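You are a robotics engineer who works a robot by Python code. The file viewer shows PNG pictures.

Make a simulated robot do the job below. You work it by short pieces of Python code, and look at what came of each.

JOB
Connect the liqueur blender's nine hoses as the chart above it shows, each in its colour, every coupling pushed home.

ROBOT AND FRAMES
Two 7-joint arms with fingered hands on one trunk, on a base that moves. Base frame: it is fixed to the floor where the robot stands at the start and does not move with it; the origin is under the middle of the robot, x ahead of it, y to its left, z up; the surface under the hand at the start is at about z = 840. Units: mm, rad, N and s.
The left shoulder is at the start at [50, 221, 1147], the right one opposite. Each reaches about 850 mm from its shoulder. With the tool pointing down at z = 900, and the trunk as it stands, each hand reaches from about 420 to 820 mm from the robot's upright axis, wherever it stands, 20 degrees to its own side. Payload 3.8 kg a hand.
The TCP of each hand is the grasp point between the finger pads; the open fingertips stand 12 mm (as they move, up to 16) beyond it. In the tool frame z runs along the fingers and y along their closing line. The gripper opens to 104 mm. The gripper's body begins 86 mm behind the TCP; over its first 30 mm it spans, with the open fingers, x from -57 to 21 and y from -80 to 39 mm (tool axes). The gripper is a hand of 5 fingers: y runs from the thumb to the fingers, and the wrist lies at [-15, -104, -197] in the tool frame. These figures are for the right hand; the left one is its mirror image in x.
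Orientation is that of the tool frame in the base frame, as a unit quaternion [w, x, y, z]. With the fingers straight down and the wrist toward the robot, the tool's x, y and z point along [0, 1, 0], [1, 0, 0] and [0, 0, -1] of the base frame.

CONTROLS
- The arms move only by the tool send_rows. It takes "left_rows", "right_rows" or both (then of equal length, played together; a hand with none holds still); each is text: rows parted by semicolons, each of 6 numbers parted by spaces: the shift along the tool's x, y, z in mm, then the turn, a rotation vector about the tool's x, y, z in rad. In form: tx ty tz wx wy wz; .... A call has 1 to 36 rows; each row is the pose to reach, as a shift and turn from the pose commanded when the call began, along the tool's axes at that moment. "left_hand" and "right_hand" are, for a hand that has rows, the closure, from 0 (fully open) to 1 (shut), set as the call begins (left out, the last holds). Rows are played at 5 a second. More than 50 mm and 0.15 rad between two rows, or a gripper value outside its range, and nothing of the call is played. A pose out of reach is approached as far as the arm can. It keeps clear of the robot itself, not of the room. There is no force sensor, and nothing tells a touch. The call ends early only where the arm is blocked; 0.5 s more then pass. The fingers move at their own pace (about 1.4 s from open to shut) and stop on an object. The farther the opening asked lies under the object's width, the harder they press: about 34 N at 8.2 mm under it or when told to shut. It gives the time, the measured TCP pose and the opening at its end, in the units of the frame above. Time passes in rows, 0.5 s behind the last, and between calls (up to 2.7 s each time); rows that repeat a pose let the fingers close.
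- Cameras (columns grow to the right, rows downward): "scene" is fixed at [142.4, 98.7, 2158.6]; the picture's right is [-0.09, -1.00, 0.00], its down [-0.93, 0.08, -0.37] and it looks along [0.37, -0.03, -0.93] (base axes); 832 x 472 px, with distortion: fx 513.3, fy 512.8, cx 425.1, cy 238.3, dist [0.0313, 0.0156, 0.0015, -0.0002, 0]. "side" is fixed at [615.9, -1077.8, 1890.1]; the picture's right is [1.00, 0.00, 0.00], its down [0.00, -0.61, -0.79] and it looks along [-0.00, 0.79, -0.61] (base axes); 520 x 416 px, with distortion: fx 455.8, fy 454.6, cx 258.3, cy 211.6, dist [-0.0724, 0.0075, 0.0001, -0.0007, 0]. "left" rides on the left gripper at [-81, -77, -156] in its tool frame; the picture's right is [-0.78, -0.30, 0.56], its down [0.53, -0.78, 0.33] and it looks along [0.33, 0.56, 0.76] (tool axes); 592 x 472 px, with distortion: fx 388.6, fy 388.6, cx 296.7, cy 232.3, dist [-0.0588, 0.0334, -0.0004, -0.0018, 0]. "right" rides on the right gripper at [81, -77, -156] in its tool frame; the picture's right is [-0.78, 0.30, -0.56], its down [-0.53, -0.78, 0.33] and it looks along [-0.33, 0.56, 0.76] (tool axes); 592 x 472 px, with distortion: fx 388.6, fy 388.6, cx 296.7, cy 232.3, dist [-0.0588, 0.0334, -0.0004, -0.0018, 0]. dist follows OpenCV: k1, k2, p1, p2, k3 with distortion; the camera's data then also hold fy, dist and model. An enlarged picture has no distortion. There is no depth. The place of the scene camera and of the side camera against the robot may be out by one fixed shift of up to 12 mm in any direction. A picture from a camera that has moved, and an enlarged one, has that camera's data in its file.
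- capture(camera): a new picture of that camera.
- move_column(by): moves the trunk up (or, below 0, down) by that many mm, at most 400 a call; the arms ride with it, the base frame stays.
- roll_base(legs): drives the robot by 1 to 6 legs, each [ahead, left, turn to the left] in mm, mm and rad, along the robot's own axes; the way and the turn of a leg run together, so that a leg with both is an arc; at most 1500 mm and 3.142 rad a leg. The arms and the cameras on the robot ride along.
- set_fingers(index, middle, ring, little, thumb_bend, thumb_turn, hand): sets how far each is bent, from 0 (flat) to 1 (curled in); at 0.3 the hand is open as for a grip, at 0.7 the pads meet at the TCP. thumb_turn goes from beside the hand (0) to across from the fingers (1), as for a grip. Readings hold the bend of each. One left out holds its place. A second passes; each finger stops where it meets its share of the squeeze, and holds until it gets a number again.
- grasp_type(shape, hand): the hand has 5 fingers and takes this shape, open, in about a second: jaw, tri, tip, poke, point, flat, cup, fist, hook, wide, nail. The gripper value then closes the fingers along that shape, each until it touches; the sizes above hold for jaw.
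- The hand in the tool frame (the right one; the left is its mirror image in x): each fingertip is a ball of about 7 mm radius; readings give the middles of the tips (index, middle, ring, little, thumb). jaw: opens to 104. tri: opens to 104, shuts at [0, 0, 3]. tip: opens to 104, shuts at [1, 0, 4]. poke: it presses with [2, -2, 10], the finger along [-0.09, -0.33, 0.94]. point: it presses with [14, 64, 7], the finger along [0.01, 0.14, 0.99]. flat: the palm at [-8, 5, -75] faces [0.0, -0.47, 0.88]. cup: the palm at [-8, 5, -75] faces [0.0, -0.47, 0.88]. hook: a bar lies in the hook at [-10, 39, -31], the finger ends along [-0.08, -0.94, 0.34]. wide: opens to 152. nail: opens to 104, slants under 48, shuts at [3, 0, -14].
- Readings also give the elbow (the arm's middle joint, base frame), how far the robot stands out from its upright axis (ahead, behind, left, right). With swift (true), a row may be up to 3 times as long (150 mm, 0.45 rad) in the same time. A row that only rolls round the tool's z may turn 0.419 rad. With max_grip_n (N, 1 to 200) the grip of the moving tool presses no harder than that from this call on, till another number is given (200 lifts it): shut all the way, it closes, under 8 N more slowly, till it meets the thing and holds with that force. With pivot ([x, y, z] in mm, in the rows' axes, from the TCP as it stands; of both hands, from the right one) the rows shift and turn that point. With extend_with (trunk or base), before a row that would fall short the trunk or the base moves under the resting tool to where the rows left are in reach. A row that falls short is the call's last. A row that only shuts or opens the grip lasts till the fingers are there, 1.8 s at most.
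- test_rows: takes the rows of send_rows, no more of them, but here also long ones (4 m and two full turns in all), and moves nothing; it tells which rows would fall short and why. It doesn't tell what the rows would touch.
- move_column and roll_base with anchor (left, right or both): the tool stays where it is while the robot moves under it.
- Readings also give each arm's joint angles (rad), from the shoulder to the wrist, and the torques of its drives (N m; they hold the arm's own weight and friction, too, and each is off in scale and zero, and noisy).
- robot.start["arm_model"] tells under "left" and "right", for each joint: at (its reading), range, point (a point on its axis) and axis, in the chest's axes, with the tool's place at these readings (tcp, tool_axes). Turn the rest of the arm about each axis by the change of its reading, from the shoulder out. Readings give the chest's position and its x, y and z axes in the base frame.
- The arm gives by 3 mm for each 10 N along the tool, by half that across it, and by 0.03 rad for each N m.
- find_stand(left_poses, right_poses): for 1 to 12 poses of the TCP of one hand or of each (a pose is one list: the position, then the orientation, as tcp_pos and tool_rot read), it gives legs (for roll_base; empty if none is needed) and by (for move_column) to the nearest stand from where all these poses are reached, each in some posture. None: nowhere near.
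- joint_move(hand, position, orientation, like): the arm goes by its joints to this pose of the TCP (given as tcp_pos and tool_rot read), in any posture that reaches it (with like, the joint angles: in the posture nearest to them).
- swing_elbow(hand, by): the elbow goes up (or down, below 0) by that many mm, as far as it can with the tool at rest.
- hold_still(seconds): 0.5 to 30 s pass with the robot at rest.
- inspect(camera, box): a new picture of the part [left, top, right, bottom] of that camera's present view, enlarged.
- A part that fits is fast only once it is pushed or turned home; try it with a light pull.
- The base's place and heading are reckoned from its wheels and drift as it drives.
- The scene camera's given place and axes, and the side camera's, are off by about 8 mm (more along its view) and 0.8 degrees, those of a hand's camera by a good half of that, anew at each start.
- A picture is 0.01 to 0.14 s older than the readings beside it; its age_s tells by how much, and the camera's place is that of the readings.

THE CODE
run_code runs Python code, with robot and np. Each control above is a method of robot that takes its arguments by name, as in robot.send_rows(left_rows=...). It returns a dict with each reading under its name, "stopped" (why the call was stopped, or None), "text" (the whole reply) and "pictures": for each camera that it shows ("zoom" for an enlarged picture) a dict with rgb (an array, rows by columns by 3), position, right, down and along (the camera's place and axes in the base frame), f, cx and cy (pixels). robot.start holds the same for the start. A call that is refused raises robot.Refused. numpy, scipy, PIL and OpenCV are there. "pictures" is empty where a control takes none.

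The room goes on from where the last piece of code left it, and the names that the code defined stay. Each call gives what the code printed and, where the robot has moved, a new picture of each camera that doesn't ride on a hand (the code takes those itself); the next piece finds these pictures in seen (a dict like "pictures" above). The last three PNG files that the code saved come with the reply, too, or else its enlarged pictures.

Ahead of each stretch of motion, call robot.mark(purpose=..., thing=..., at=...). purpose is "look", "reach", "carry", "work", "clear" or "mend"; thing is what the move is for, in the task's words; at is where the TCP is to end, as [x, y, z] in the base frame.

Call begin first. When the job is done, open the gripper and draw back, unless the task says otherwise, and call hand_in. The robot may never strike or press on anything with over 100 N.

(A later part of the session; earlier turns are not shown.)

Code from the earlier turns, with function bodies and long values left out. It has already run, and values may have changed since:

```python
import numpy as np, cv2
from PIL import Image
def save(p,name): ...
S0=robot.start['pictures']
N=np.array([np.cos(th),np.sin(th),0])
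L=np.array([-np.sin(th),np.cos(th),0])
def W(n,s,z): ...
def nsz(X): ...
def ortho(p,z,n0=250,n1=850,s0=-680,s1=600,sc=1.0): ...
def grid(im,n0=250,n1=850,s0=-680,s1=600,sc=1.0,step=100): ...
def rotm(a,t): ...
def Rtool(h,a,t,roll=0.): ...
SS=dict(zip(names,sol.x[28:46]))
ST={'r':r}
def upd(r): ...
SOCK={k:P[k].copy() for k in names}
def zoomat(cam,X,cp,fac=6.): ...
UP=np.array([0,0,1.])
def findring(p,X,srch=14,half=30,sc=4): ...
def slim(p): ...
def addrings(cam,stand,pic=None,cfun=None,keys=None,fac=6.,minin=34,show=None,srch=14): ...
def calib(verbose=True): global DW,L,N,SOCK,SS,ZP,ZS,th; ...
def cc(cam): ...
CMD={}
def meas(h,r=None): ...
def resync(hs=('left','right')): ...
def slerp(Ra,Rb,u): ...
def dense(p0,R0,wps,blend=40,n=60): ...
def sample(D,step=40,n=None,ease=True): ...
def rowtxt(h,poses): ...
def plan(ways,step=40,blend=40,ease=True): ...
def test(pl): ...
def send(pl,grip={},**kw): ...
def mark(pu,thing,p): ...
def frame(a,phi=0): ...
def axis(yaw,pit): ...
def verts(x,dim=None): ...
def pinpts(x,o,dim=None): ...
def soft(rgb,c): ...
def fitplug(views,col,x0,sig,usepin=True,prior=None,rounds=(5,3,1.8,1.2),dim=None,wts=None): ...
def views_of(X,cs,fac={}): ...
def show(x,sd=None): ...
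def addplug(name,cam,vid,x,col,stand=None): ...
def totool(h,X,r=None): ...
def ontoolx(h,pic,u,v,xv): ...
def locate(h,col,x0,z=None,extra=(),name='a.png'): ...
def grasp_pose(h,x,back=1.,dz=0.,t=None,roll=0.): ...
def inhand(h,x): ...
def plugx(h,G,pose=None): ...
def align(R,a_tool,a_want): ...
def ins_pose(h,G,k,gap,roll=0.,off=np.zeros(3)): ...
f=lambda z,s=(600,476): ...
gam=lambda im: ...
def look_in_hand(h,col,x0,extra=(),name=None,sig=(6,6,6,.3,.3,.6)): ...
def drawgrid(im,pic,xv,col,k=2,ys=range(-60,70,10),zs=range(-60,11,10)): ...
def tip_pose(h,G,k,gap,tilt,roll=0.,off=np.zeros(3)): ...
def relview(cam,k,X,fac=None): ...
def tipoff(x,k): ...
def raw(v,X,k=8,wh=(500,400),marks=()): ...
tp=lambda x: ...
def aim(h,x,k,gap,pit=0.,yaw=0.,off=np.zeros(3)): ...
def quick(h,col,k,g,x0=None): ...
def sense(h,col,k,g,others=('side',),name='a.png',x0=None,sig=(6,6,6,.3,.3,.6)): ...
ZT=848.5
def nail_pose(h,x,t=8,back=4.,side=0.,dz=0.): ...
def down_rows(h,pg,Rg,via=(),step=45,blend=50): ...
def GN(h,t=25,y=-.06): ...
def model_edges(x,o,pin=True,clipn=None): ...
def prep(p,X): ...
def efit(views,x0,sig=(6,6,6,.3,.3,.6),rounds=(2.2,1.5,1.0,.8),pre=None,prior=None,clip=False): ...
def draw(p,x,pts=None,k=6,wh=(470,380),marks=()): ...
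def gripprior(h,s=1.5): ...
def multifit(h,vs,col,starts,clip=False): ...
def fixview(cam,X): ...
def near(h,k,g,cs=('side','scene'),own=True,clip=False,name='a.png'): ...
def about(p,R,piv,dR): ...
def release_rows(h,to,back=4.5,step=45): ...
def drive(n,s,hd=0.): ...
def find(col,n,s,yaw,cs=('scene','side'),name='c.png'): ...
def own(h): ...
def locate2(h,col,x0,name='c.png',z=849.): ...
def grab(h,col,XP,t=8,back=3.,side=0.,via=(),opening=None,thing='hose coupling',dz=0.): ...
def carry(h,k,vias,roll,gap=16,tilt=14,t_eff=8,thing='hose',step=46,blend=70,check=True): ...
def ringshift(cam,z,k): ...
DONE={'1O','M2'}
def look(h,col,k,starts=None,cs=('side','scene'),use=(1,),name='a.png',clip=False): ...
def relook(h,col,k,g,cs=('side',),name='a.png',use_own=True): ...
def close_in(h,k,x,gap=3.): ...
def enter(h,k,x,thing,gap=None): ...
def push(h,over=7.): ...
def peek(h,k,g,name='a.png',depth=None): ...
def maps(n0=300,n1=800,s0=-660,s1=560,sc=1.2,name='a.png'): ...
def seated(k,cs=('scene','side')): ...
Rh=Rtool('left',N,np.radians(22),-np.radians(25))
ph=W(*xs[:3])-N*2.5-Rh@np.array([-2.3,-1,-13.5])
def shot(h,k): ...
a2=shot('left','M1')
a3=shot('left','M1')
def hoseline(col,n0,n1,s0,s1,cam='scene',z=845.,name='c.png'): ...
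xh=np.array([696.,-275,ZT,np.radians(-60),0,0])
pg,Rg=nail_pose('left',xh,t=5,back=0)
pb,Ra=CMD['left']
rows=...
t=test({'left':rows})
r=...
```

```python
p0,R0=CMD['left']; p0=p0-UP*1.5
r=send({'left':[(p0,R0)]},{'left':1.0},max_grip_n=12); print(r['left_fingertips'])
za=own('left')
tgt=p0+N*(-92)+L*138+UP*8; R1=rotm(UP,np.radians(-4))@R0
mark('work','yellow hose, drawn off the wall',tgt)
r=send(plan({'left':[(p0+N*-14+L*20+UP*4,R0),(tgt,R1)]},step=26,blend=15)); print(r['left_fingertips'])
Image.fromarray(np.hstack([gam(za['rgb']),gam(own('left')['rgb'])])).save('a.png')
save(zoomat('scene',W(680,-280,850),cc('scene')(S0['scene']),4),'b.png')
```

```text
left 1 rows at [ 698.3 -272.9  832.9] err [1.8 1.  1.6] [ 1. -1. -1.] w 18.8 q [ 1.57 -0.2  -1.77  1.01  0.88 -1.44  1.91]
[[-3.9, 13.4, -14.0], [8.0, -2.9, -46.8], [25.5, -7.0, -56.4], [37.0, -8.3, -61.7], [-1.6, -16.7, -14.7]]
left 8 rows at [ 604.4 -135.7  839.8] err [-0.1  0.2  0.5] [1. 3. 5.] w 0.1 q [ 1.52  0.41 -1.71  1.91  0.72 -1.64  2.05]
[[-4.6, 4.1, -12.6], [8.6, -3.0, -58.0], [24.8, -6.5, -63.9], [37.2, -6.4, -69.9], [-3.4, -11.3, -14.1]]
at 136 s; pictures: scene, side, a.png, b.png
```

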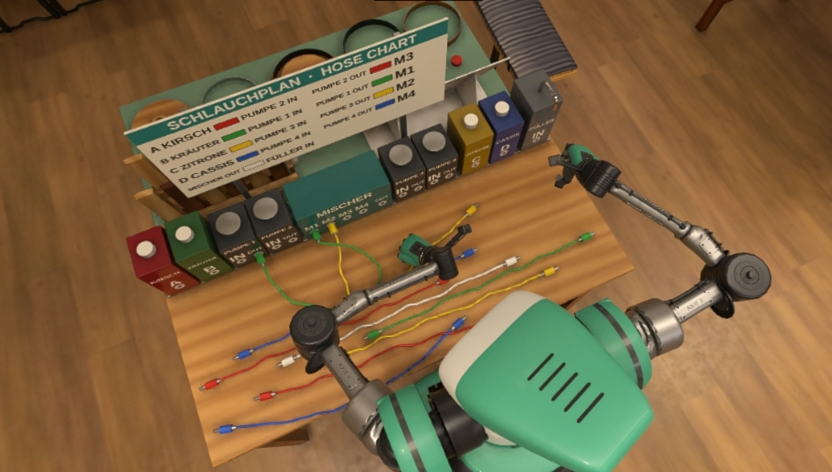

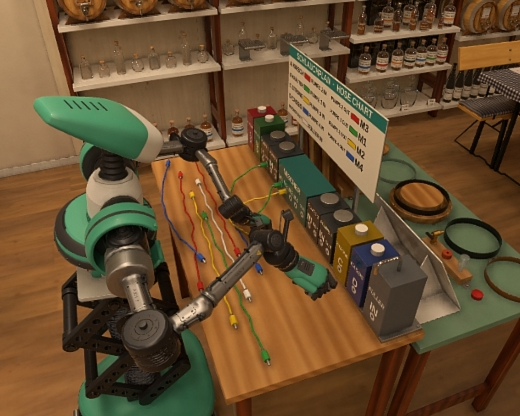

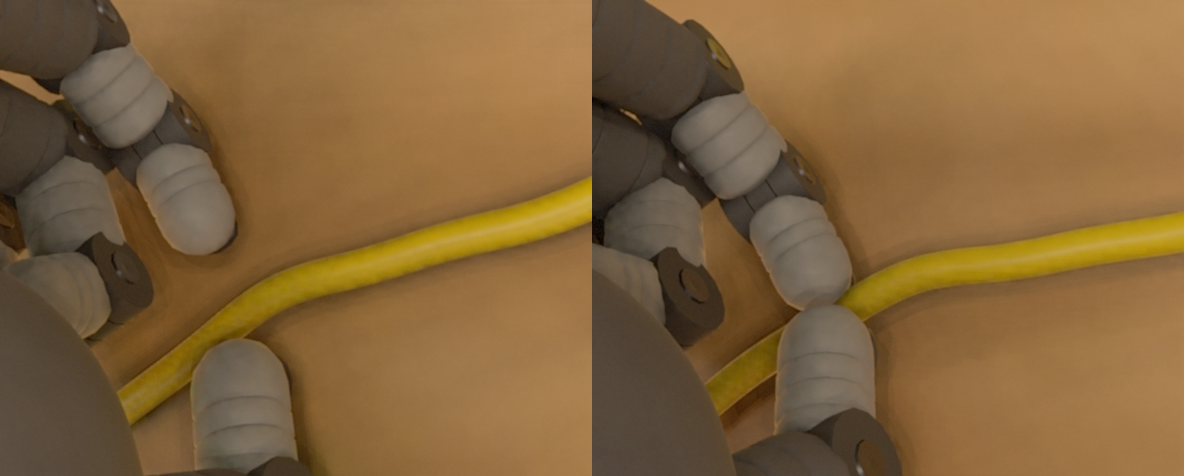

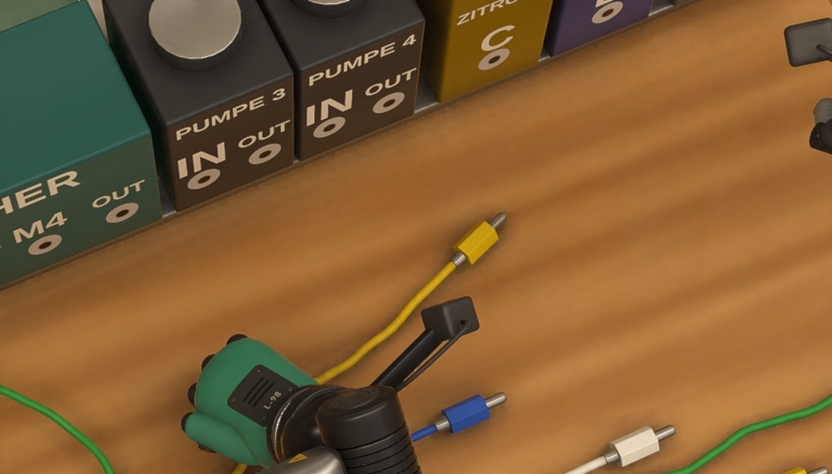

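```python
XP=find('y',660,-315,-62,cs=('scene',))
p0,R0=CMD['left']; pg,Rg=nail_pose('left',XP,8,3)
def grab(h,col,XP,t=8,back=3.,side=0.,via=(),opening=0.70,thing='hose coupling',dz=-1.,head=(),step=46,blend=40,close=True):
    pg,Rg=nail_pose(h,XP,t,back,side,dz); sv=CMD[h]
    if head: CMD[h]=head[-1]
    rows=list(head)+plan({h:list(via)+[(pg+UP*50,Rg),(pg+UP*14,Rg)]},step=step,blend=blend)[h]+[(pg+UP*4,Rg),(pg,Rg)]; CMD[h]=sv
    t_=test({h:rows[-36:]})
    if not t_.startswith('every'): print(t_[:420]); return None,None
    mark('reach',thing,pg)
    r=send({h:rows},{h:opening},max_grip_n=200)
    if close: r=send({h:[rows[-1]]},{h:1.0},max_grip_n=5); print(r[h+'_fingertips'],r['clock'])
    z=own(h); x,sd,s_,_=efit([z],fitplug([z],col,XP,(6,6,2,.3,.05,.2),rounds=(6,4,2))[0],sig=(3,3,1,.2,.03,.1)); g=inhand(h,x); print(show(x),np.round(s_,1),g['c'].round(1),g['a'].round(2))
    Image.fromarray(draw(z,x,k=6,wh=(560,440))).save('a.png'); return x,g
x,g=grab('left','y',XP,head=[(p0-UP*3,R0),(p0-UP*3,R0)],via=[(p0+UP*45,R0)],thing='yellow hose coupling')
```

```text
y n 659.8 s -315.5 z 849.6 yaw -71.3 pit 0.2 roll 1 sd [1.01 0.77 2.71] [0.4 0.6 1.3] [29.3]
left 11 rows at [ 659.8 -311.6  834.4] err [-0.   0.8  1.1] [-4.  1.  2.] w 32.2 q [ 1.45 -0.15 -1.64  1.19  0.68 -1.44  1.83]
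left 1 rows at [ 660.  -313.2  834.8] err [ 0.3 -0.7  1.5] [-3. -0.  2.] w 14.6 q [ 1.46 -0.15 -1.64  1.19  0.68 -1.44  1.83]
[[-2.7, 13.5, -13.3], [9.1, -3.1, -53.4], [25.0, -6.9, -60.9], [35.9, -8.2, -66.2], [-3.4, -16.2, -14.8]] 139.8
n 663.8 s -318.7 z 847.4 yaw -56.4 pit -1.3 roll 3 [40.4] [ -8.2   1.8 -11.6] [-0.95  0.26  0.16]
at 140 s; pictures: scene, side, c.png, a.png
```

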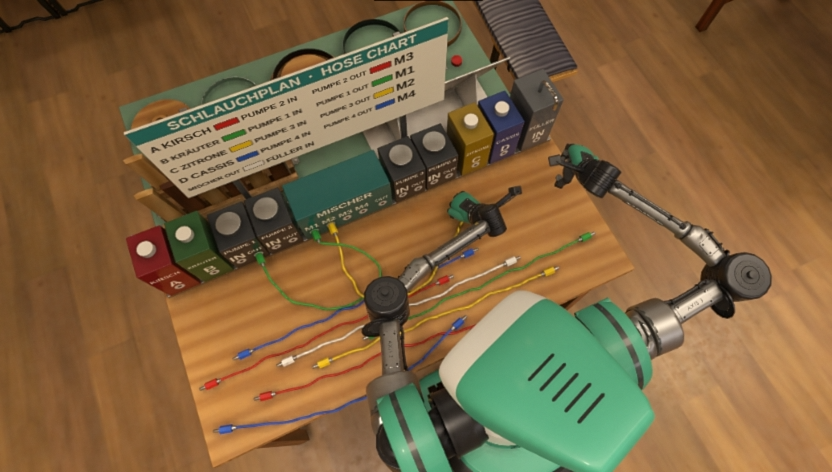

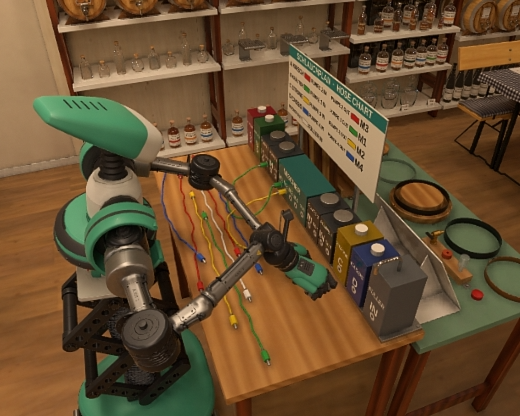

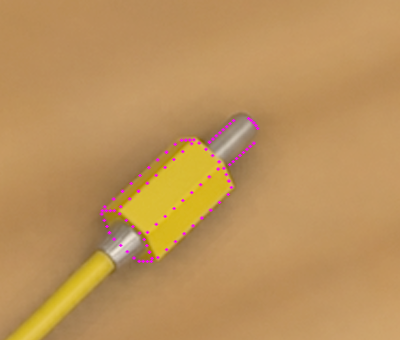

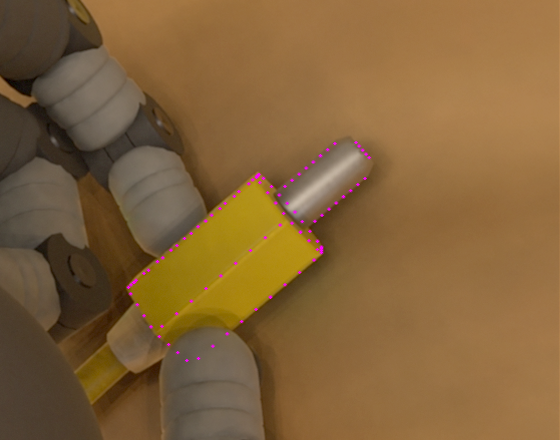

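```python
XP=x.copy(); XP[0]-=1.; pg,Rg=nail_pose('left',XP,8,2.5,0,-1); p0,R0=CMD['left']
mark('mend','yellow hose coupling',pg)
r=send({'left':[(p0+UP*1.5,R0),(pg+UP*2,slerp(R0,Rg,.5)),(pg+UP*1,Rg),(pg,Rg)]},{'left':0.72},max_grip_n=200)
def shut(h,col,XP):
    r=send({h:[CMD[h]]},{h:1.0},max_grip_n=5); print(r[h+'_fingertips'],r['clock'])
    z=own(h); x,sd,s_,_=efit([z],fitplug([z],col,XP,(6,6,2,.3,.05,.2),rounds=(6,4,2))[0],sig=(3,3,1,.2,.03,.1)); g=inhand(h,x); print(show(x),np.round(s_,1),g['c'].round(1),g['a'].round(2))
    Image.fromarray(draw(z,x,k=6,wh=(560,440))).save('a.png'); return x,g
x,g=shut('left','y',XP)
```

```text
left 4 rows at [ 662.1 -316.   834.6] err [-0.2  0.1  1.3] [-2. -0.  4.] w 28.8 q [ 1.43 -0.3  -1.6   0.99  0.67 -1.57  1.98]
left 1 rows at [ 661.9 -316.1  835.1] err [-0.4 -0.   1.8] [-2.  2.  2.] w 12.7 q [ 1.43 -0.3  -1.6   0.99  0.67 -1.57  1.98]
[[-4.1, 12.8, -13.6], [8.7, -2.7, -52.4], [25.2, -7.5, -60.8], [35.5, -7.7, -67.6], [-3.2, -15.0, -14.2]] 142.6
n 666.0 s -318.8 z 849.4 yaw -54.2 pit 1.2 roll 9 [36.5] [ -6.4   1.9 -13.5] [-0.99  0.04  0.12]
at 143 s; pictures: scene, side, a.png
```

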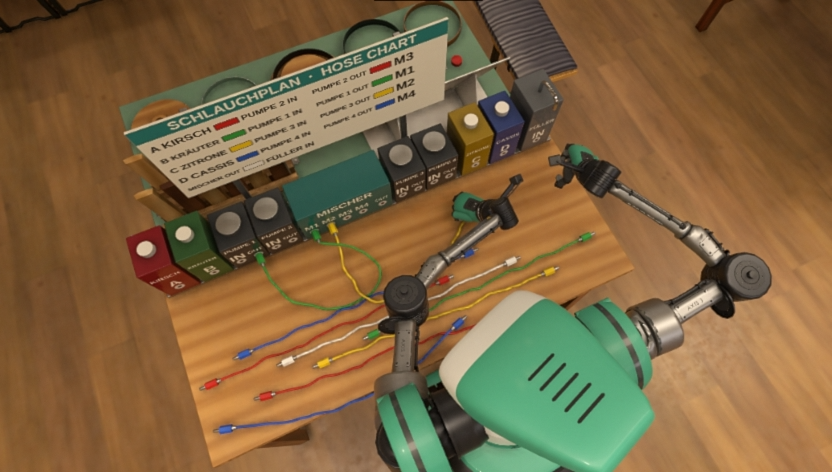

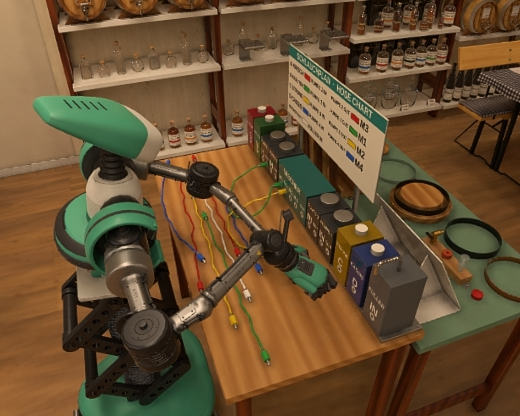

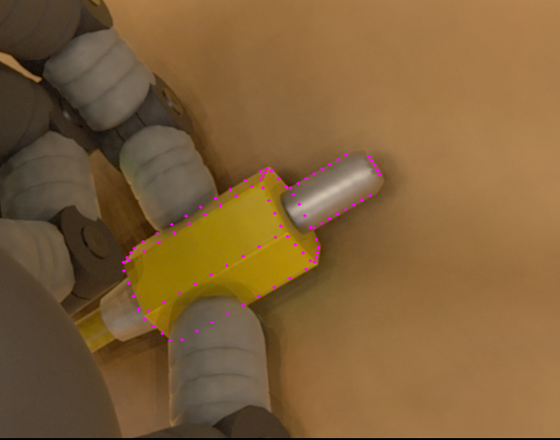

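```python
def gripprior(h,s=1.5):
    ft=np.array(ST['r'][h+'_fingertips']); ym=(ft[0,1]+ft[4,1])/2+(2.4 if h=='left' else 0); zm=(ft[0,2]+ft[4,2])/2
    def pr(x):
        g=inhand(h,x); return [(g['c'][1]-ym)/s,(g['c'][2]-zm-2)/2.5,g['a'][1]/.2]
    return pr
def GN(h,t=8,y=0.):
    sg=1 if h=='right' else -1; a=np.array([sg*np.cos(np.radians(t)),y,np.sin(np.radians(t))]); a/=np.linalg.norm(a)
    e=np.array([0,-sg*1.,0]); e-=a*(a@e); e/=np.linalg.norm(e)
    return dict(c=np.array([sg*3.,-1.5 if sg>0 else 1.2,-13.5])+a*3,a=a,e=e)
ok=carry('left','3O',[(668,-290,885,.25)],roll=30,tilt=14,thing='yellow hose to PUMPE 3 OUT',blend=40)
if ok: x,g,vs=look('left','y','3O')
```

```text
left 3 rows at [ 662.9 -314.3  854.6] err [0.6 1.8 1.3] [-2.  2.  2.] w 12.0 q [ 1.46 -0.28 -1.57  1.03  0.68 -1.61  1.97]
left 10 rows at [ 719.5 -210.7  871. ] err [-0.6  0.4  0.8] [0. 2. 1.] w 11.1 q [ 1.34  0.08 -1.28  1.27  0.76 -1.64  2.74]
[[-4.2, 11.5, -12.8], [8.3, -1.9, -57.3], [25.3, -5.0, -62.5], [36.8, -6.0, -68.9], [-3.2, -15.0, -14.2]] 146.1
rings [array([-2.2,  1.3]), array([-0.1, -0.2]), array([-0.1,  0. ])]
64.8 n 725.2 s -204.3 z 882.5 yaw 1.5 pit 13.8 roll -13 [36.2 28.6] tip [-12.1  -0.4   0.2]
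50.9 n 725.2 s -203.4 z 882.4 yaw 2.4 pit 12.9 roll -31 [27.8 23.1] tip [-12.    1.   -0.4]
in hand [ -9.8   0.7 -10.4] [-0.99  0.02  0.13]
at 146 s; pictures: scene, side, a.png
```

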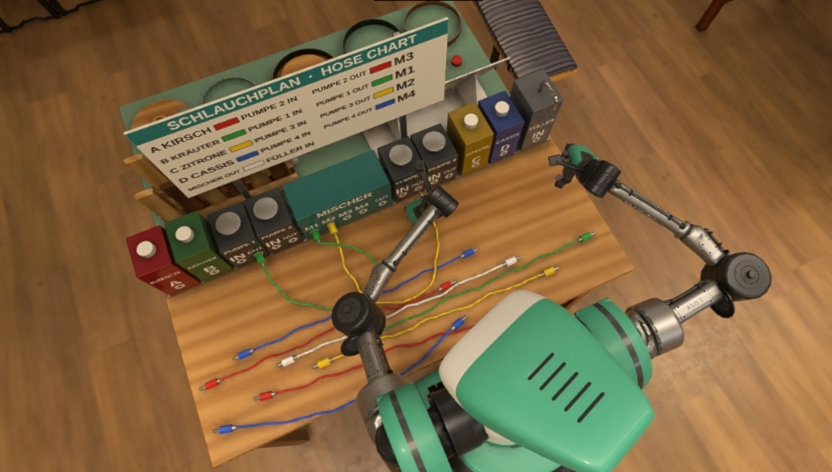

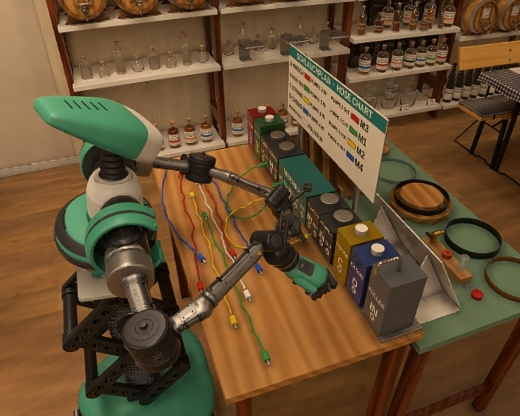

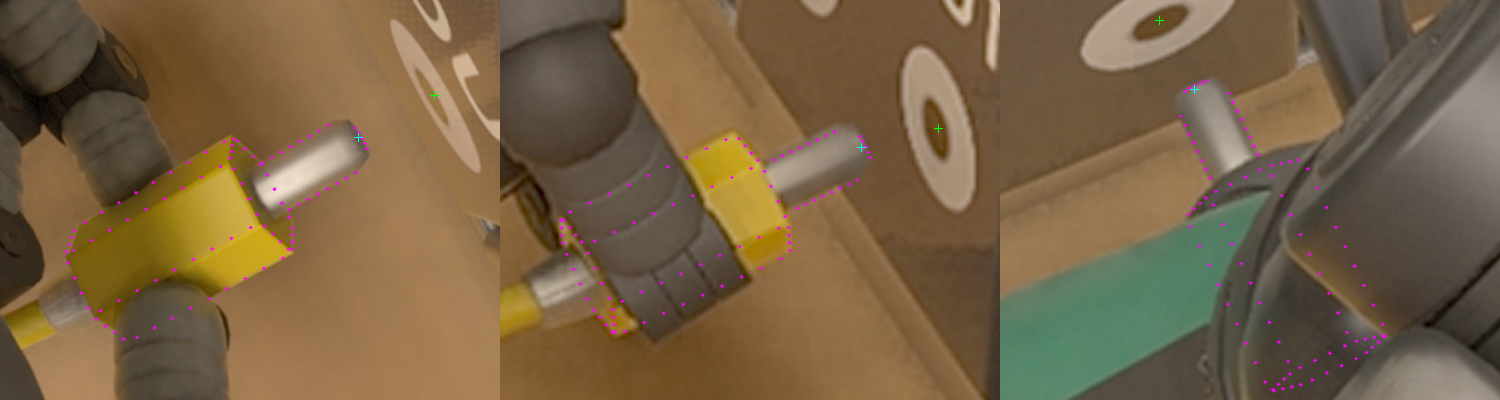

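```python
def enter(h,k,x,thing,gap=None):
    e=tipoff(x,k); gap=-e[0] if gap is None else gap; pb,Ra=CMD[h]; p1=pb-L*e[1]-UP*e[2]+N*gap
    a=axis(x[3],x[4]); lat=(a-N*(a@N))*32; extra=30*(1-a@N)
    st=([(-4.,0)] if gap>6 else [])+[(0.8,0),(4.5,.3),(7.5,.7),(10,1.)]
    rows=[(p1+N*d+lat*u-N*extra*u,Ra) for d,u in st]
    ST['home']=p1+lat+N*(16-extra)
    t=test({h:rows+[(ST['home']+N*12,Ra)]})
    if not t.startswith('every'): print(t[:400]); return None
    mark('work',thing,ST['home']); return send({h:rows})
def push(h,over=12.):
    pb,Ra=CMD[h]; ph=ST['home']
    r=send({h:[(pb,Ra),(pb+(ph-pb)*.6,Ra),(ph+N*4,Ra),(ph+N*over*.75,Ra),(ph+N*over,Ra)]},{h:1.0},max_grip_n=32); print(r[h+'_fingertips'],r[h+'_joint torques']); return r
r=enter('left','3O',x,'yellow hose into PUMPE 3 OUT')
Image.fromarray(peek('left','3O',g)).save('a.png'); print(tipoff(plugx('left',g),'3O').round(1))
```

```text
left 5 rows at [ 739.5 -208.5  877.5] err [-1.8  1.5 -0.2] [-2.  2.  1.] w 9.9 q [ 1.36  0.05 -1.26  1.17  0.77 -1.61  2.68]
[7.9 1.9 6.7]
at 147 s; pictures: scene, side, a.png
```

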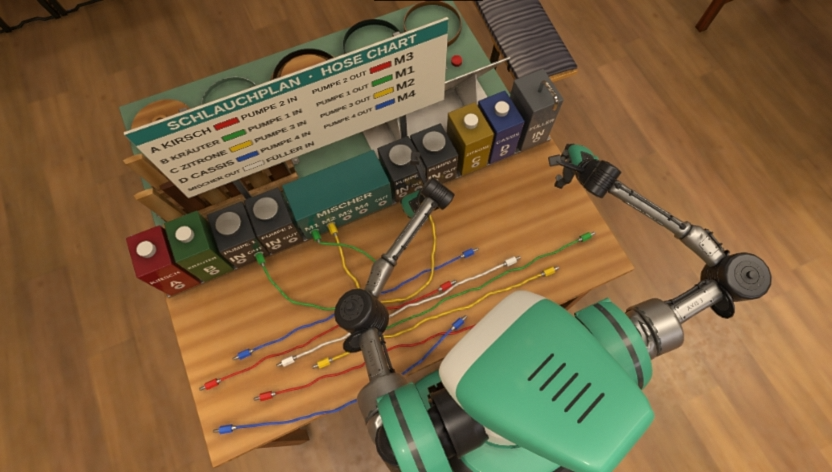

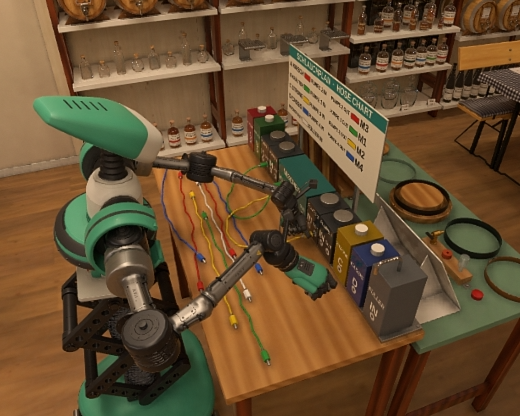

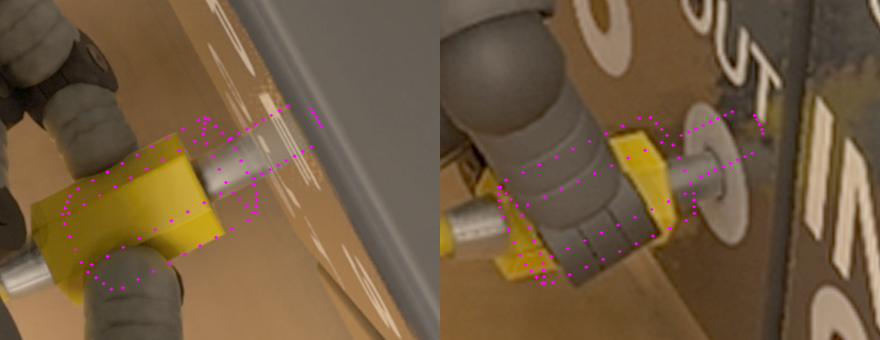

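```python
ST['home']=ST['home']+N*2
r=push('left',over=11)
a1=shot('left','3O'); _,xs=seated('3O',cs=('side',)); Image.fromarray(a1).save('a.png')
```

```text
left 5 rows at [ 750.2 -209.8  877.1] err [-10.1   0.2  -0.6] [0. 4. 3.] w 7.8 q [ 1.38  0.01 -1.25  1.07  0.77 -1.58  2.64]
[[-2.9, 11.8, -12.3], [9.0, -2.7, -58.3], [25.3, -4.5, -64.8], [36.2, -5.1, -70.3], [0.9, -11.6, -16.0]] [23.38, 2.29, 8.43, 2.52, -4.16, 3.08, 0.69]
3O gap 4.3 n 747.5 s -203.3 z 889.4 yaw -0.2 pit -0.3 roll -2 [24.3]
at 149 s; pictures: scene, side, a.png
```

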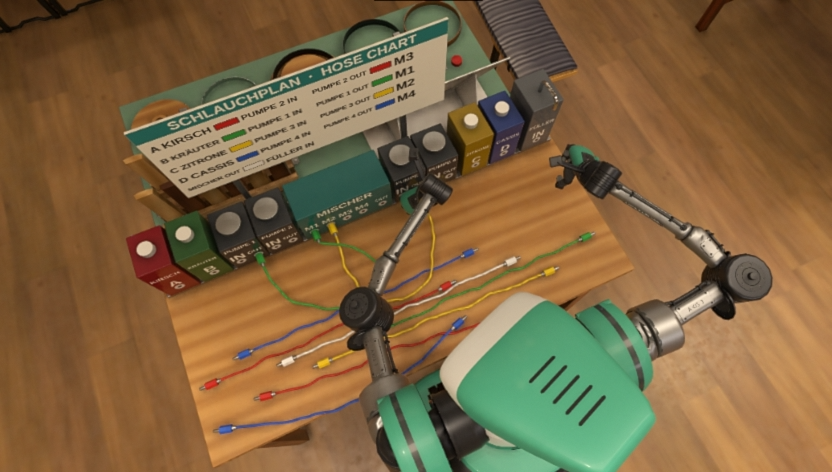

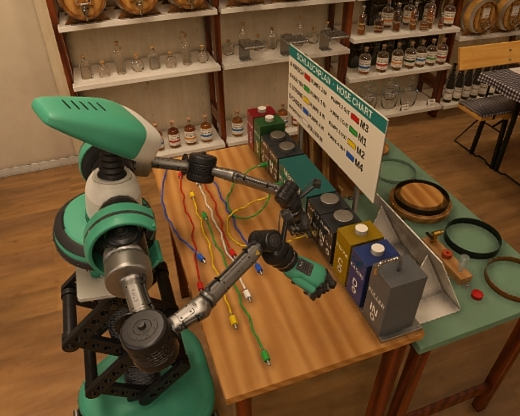

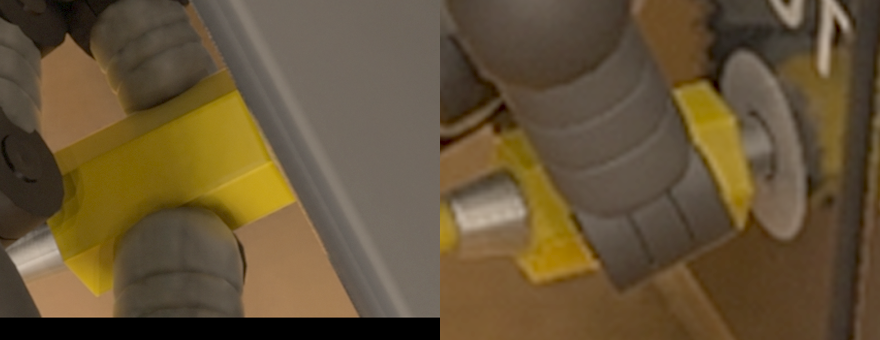

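```python
_,xs=seated('3O',cs=('side',))
pb,Ra=CMD['left']
r=send({'left':[(pb+N*4,Ra),(pb+N*4,Ra)]}); print(r['left_fingertips'],r['left_joint torques'])
a2=shot('left','3O'); _,xs=seated('3O',cs=('side',)); Image.fromarray(np.vstack([a1,a2])).save('a.png')
```

```text
3O gap 4.5 n 747.4 s -203.3 z 889.3 yaw -0.2 pit -1.0 roll -3 [23.9]
left 2 rows at [ 754.  -210.9  877.5] err [-10.4  -1.   -0.2] [0. 4. 3.] w 7.8 q [ 1.38  0.   -1.25  1.05  0.77 -1.58  2.63]
[[-2.9, 11.8, -12.3], [9.0, -2.7, -58.3], [25.3, -4.5, -64.8], [36.2, -5.1, -70.3], [3.6, -12.5, -17.3]] [24.69, 3.93, 8.65, 0.96, -5.03, 3.31, 0.79]
3O gap 4.9 n 746.9 s -203.3 z 889.3 yaw -1.4 pit 0.9 roll 15 [18.8]
at 149 s; pictures: scene, side, a.png
```

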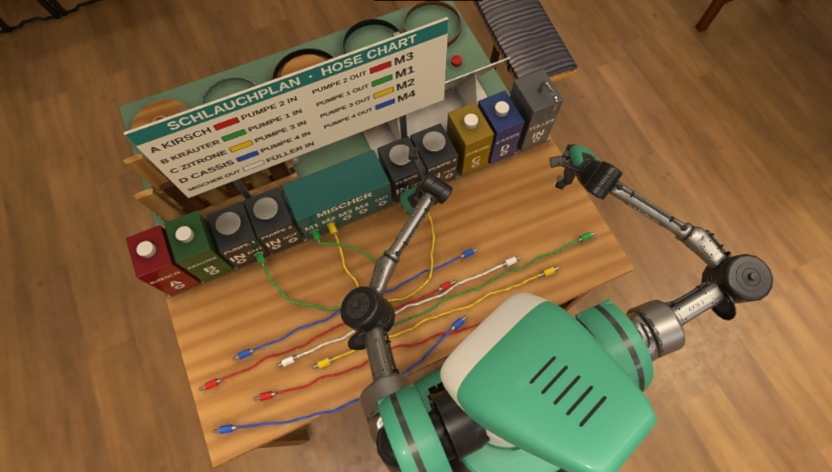

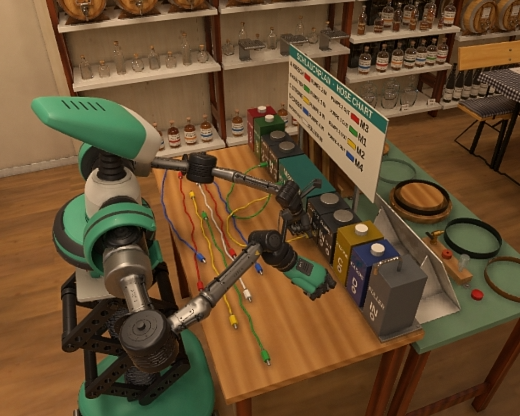

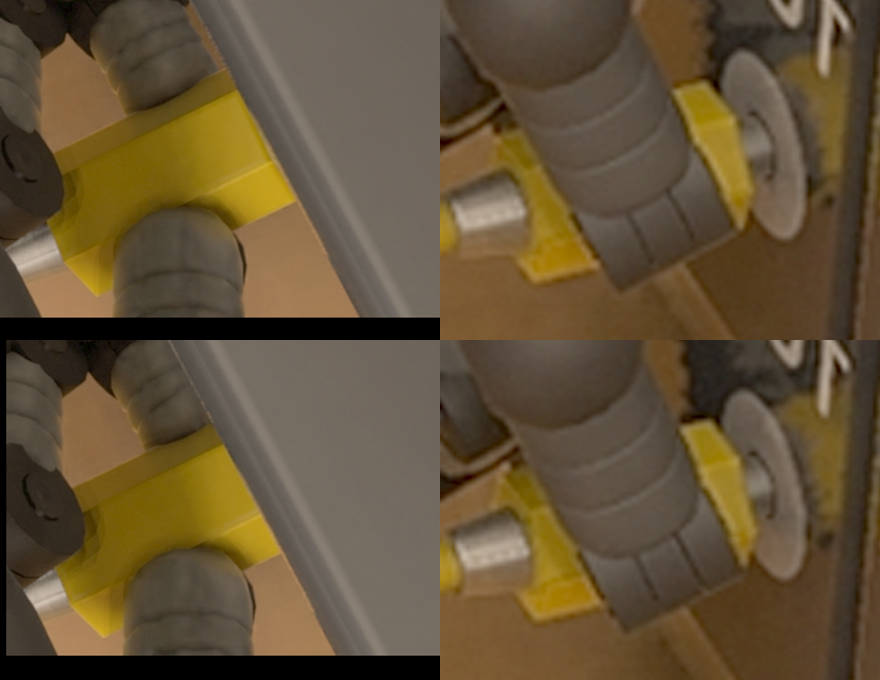

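```python
pb,Ra=CMD['left']; mark('mend','yellow hose in PUMPE 3 OUT',pb-N*30)
r=send({'left':[(pb-N*10.5,Ra)]}); print(r['left_fingertips'],r['left_joint torques'])
xs=np.array([DW-14-4.6,SS['3O'],ZS,0,0,0]); g0=inhand('left',xs); print('plug in hand',g0['c'].round(1),g0['a'].round(2))
# balls just behind the rear face, at the height of the axis
bl=np.array([-3.,-0.5,-14.3]); pr=SOCK['3O']-N*(28+4.6+8.5)-Ra@bl; print(nsz(pr).round(1))
p1=pb-N*10.5
r=send({'left':[(p1,Ra),(p1-N*3,Ra),(p1+(pr-p1)*.6,Ra),(pr,Ra)]},{'left':0.76},max_grip_n=200); print(r['left_fingertips'],r['left_joint torques'])
def shot2(h,k):
    z=cc(h)(robot.inspect(camera=h,box=[200,205,370,341] if h=='right' else [222,205,392,341])['pictures']['zoom']); v=fixview('side',SOCK[k]-N*24)
    return np.hstack([raw(z,SOCK[k]-N*26,k=6.5,wh=(440,340)),raw(v,SOCK[k]-N*26,k=6.5,wh=(440,340))])
Image.fromarray(shot2('left','3O')).save('a.png')
```

```text
left 1 rows at [ 752.9 -210.7  876.8] err [-0.9 -0.7 -0.9] [-3.  3.  0.] w 7.0 q [ 1.37  0.02 -1.25  1.09  0.76 -1.59  2.65]
[[-3.2, 10.8, -11.8], [9.0, -2.7, -58.3], [25.3, -4.5, -64.8], [36.2, -5.1, -70.3], [0.7, -11.5, -16.0]] [19.39, -0.11, 6.93, 4.13, -1.65, 0.73, 0.36]
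plug in hand [ -0.3  -0.3 -15.5] [-0.93  0.12  0.34]
[ 727.5 -210.1  876.7]
left 4 rows at [ 727.2 -208.4  876.4] err [-0.3  1.6 -0.3] [-0. -4.  1.] w 25.9 q [ 1.36  0.08 -1.28  1.25  0.77 -1.64  2.72]
[[-1.9, 19.9, -14.6], [9.1, -4.0, -47.1], [24.7, -7.5, -56.3], [36.6, -8.2, -61.9], [-1.5, -20.3, -15.5]] [15.06, -2.21, 6.23, 4.57, -0.38, 0.06, 0.15]
at 152 s; pictures: scene, side, a.png
```

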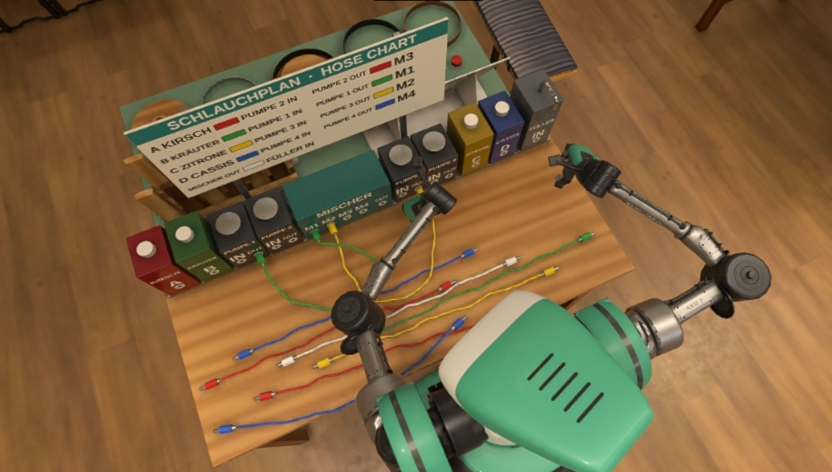

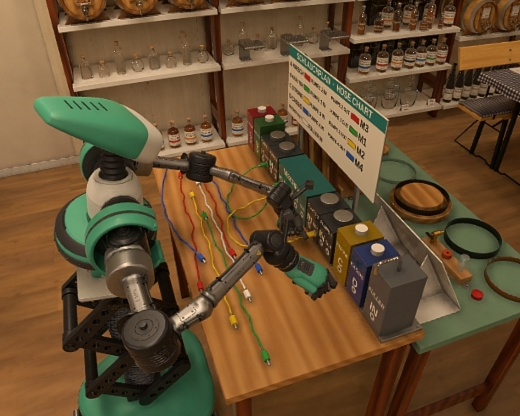

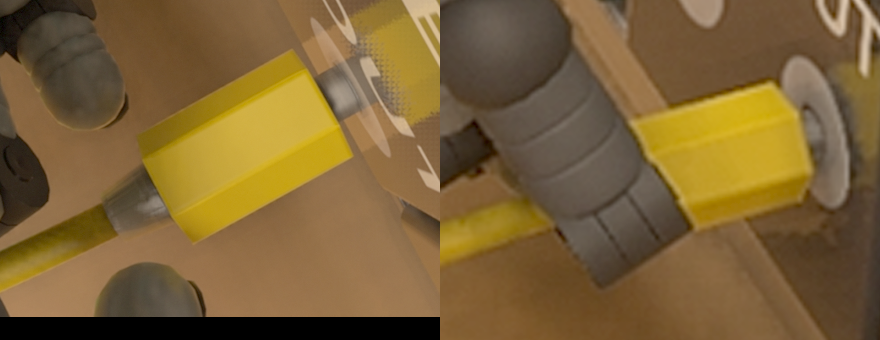

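```python
pb,Ra=CMD['left']; pb=pb-L*1.2
mark('work','yellow hose into PUMPE 3 OUT',pb+N*8)
r=send({'left':[(pb,Ra)]},{'left':0.93}); print(r['left_fingertips'],r['left_joint torques'])
a1=shot2('left','3O')
r=send({'left':[(pb+N*d,Ra) for d in(5,10,15)]}); print(r['left_fingertips'],r['left_joint torques'])
a2=shot2('left','3O'); _,xs=seated('3O',cs=('side',)); Image.fromarray(np.vstack([a1,a2])).save('a.png')
```

```text
left 1 rows at [ 727.1 -209.5  877.1] err [-0.4  1.8  0.4] [ 1.  1. -1.] w 15.9 q [ 1.36  0.07 -1.28  1.24  0.77 -1.64  2.72]
[[-2.7, 12.8, -13.5], [9.1, -4.0, -47.1], [24.7, -7.5, -56.3], [36.6, -8.2, -61.9], [-2.4, -15.2, -15.3]] [14.87, -1.44, 6.18, 4.6, -0.43, 0.05, 0.22]
left 3 rows at [ 736.5 -210.6  876.8] err [-6.   0.7  0.1] [-2.  2.  1.] w 8.5 q [ 1.36  0.05 -1.27  1.18  0.77 -1.61  2.69]
[[-2.9, 11.0, -13.3], [8.1, -3.6, -54.9], [25.1, -7.3, -62.2], [35.0, -7.2, -68.0], [0.6, -11.9, -15.9]] [19.08, 1.16, 7.64, 2.7, -2.86, 2.05, 0.59]
3O gap 0.1 n 751.8 s -203.1 z 889.5 yaw 0.9 pit 1.1 roll 2 [24.2]
at 154 s; pictures: scene, side, a.png
```

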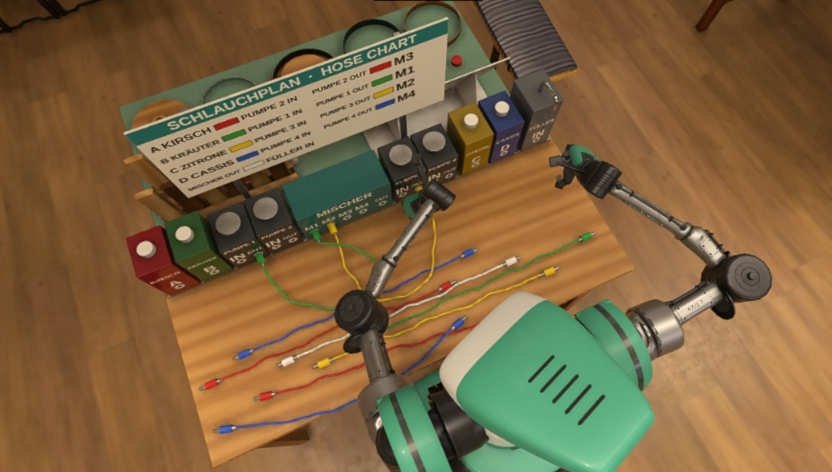

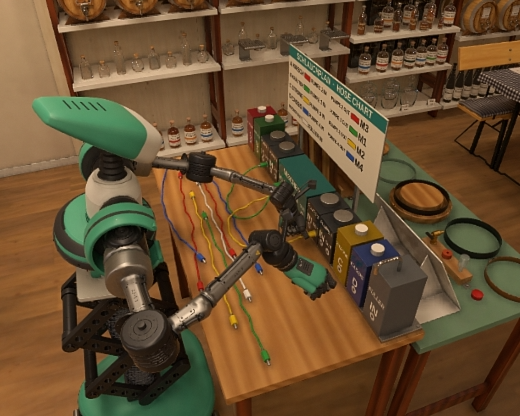

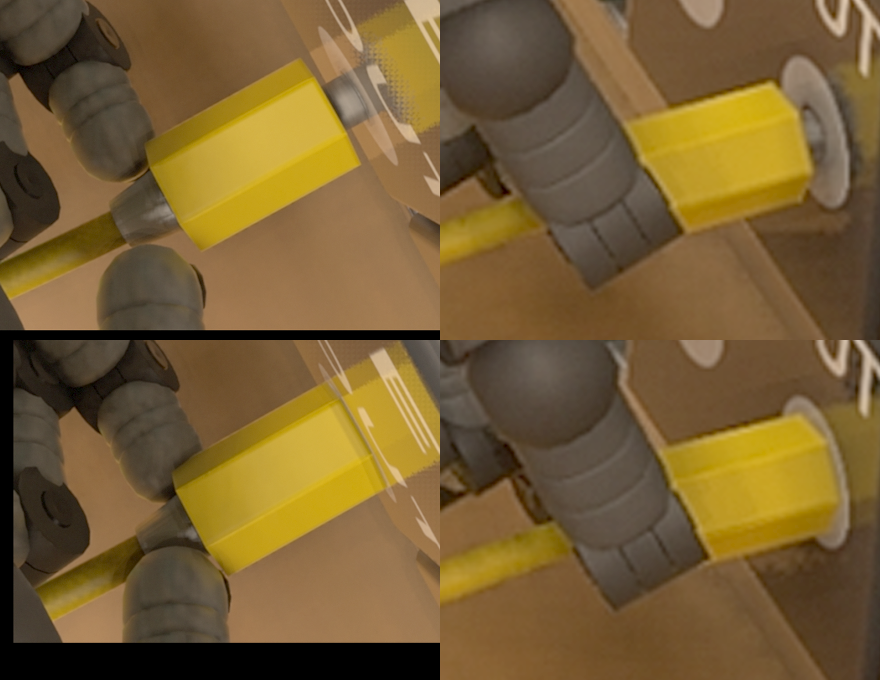

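```python
DONE.add('3O'); pb,Ra=CMD['left']
park=W(590,300,990); Rp=Rtool('left',axis(np.radians(50),0),np.radians(10))
mark('clear','yellow hose in PUMPE 3 OUT',park)
r=send({'left':release_rows('left',[(W(660,-120,965),slerp(Ra,Rp,.15)),(park,Rp)],back=9)},{'left':0.70})
seated('3O'); maps()
```

```text
left 17 rows at [589.  301.1 990.1] err [-1.   1.1  0.1] [-3. -0.  4.] w 32.1 q [ 2.45  0.95 -2.46  1.62  1.67 -1.91  2.93]
3O gap 0.0 n 751.8 s -203.5 z 889.3 yaw 0.7 pit 0.7 roll 12 [27.5 26.3]
at 159 s; pictures: scene, side, a.png
```

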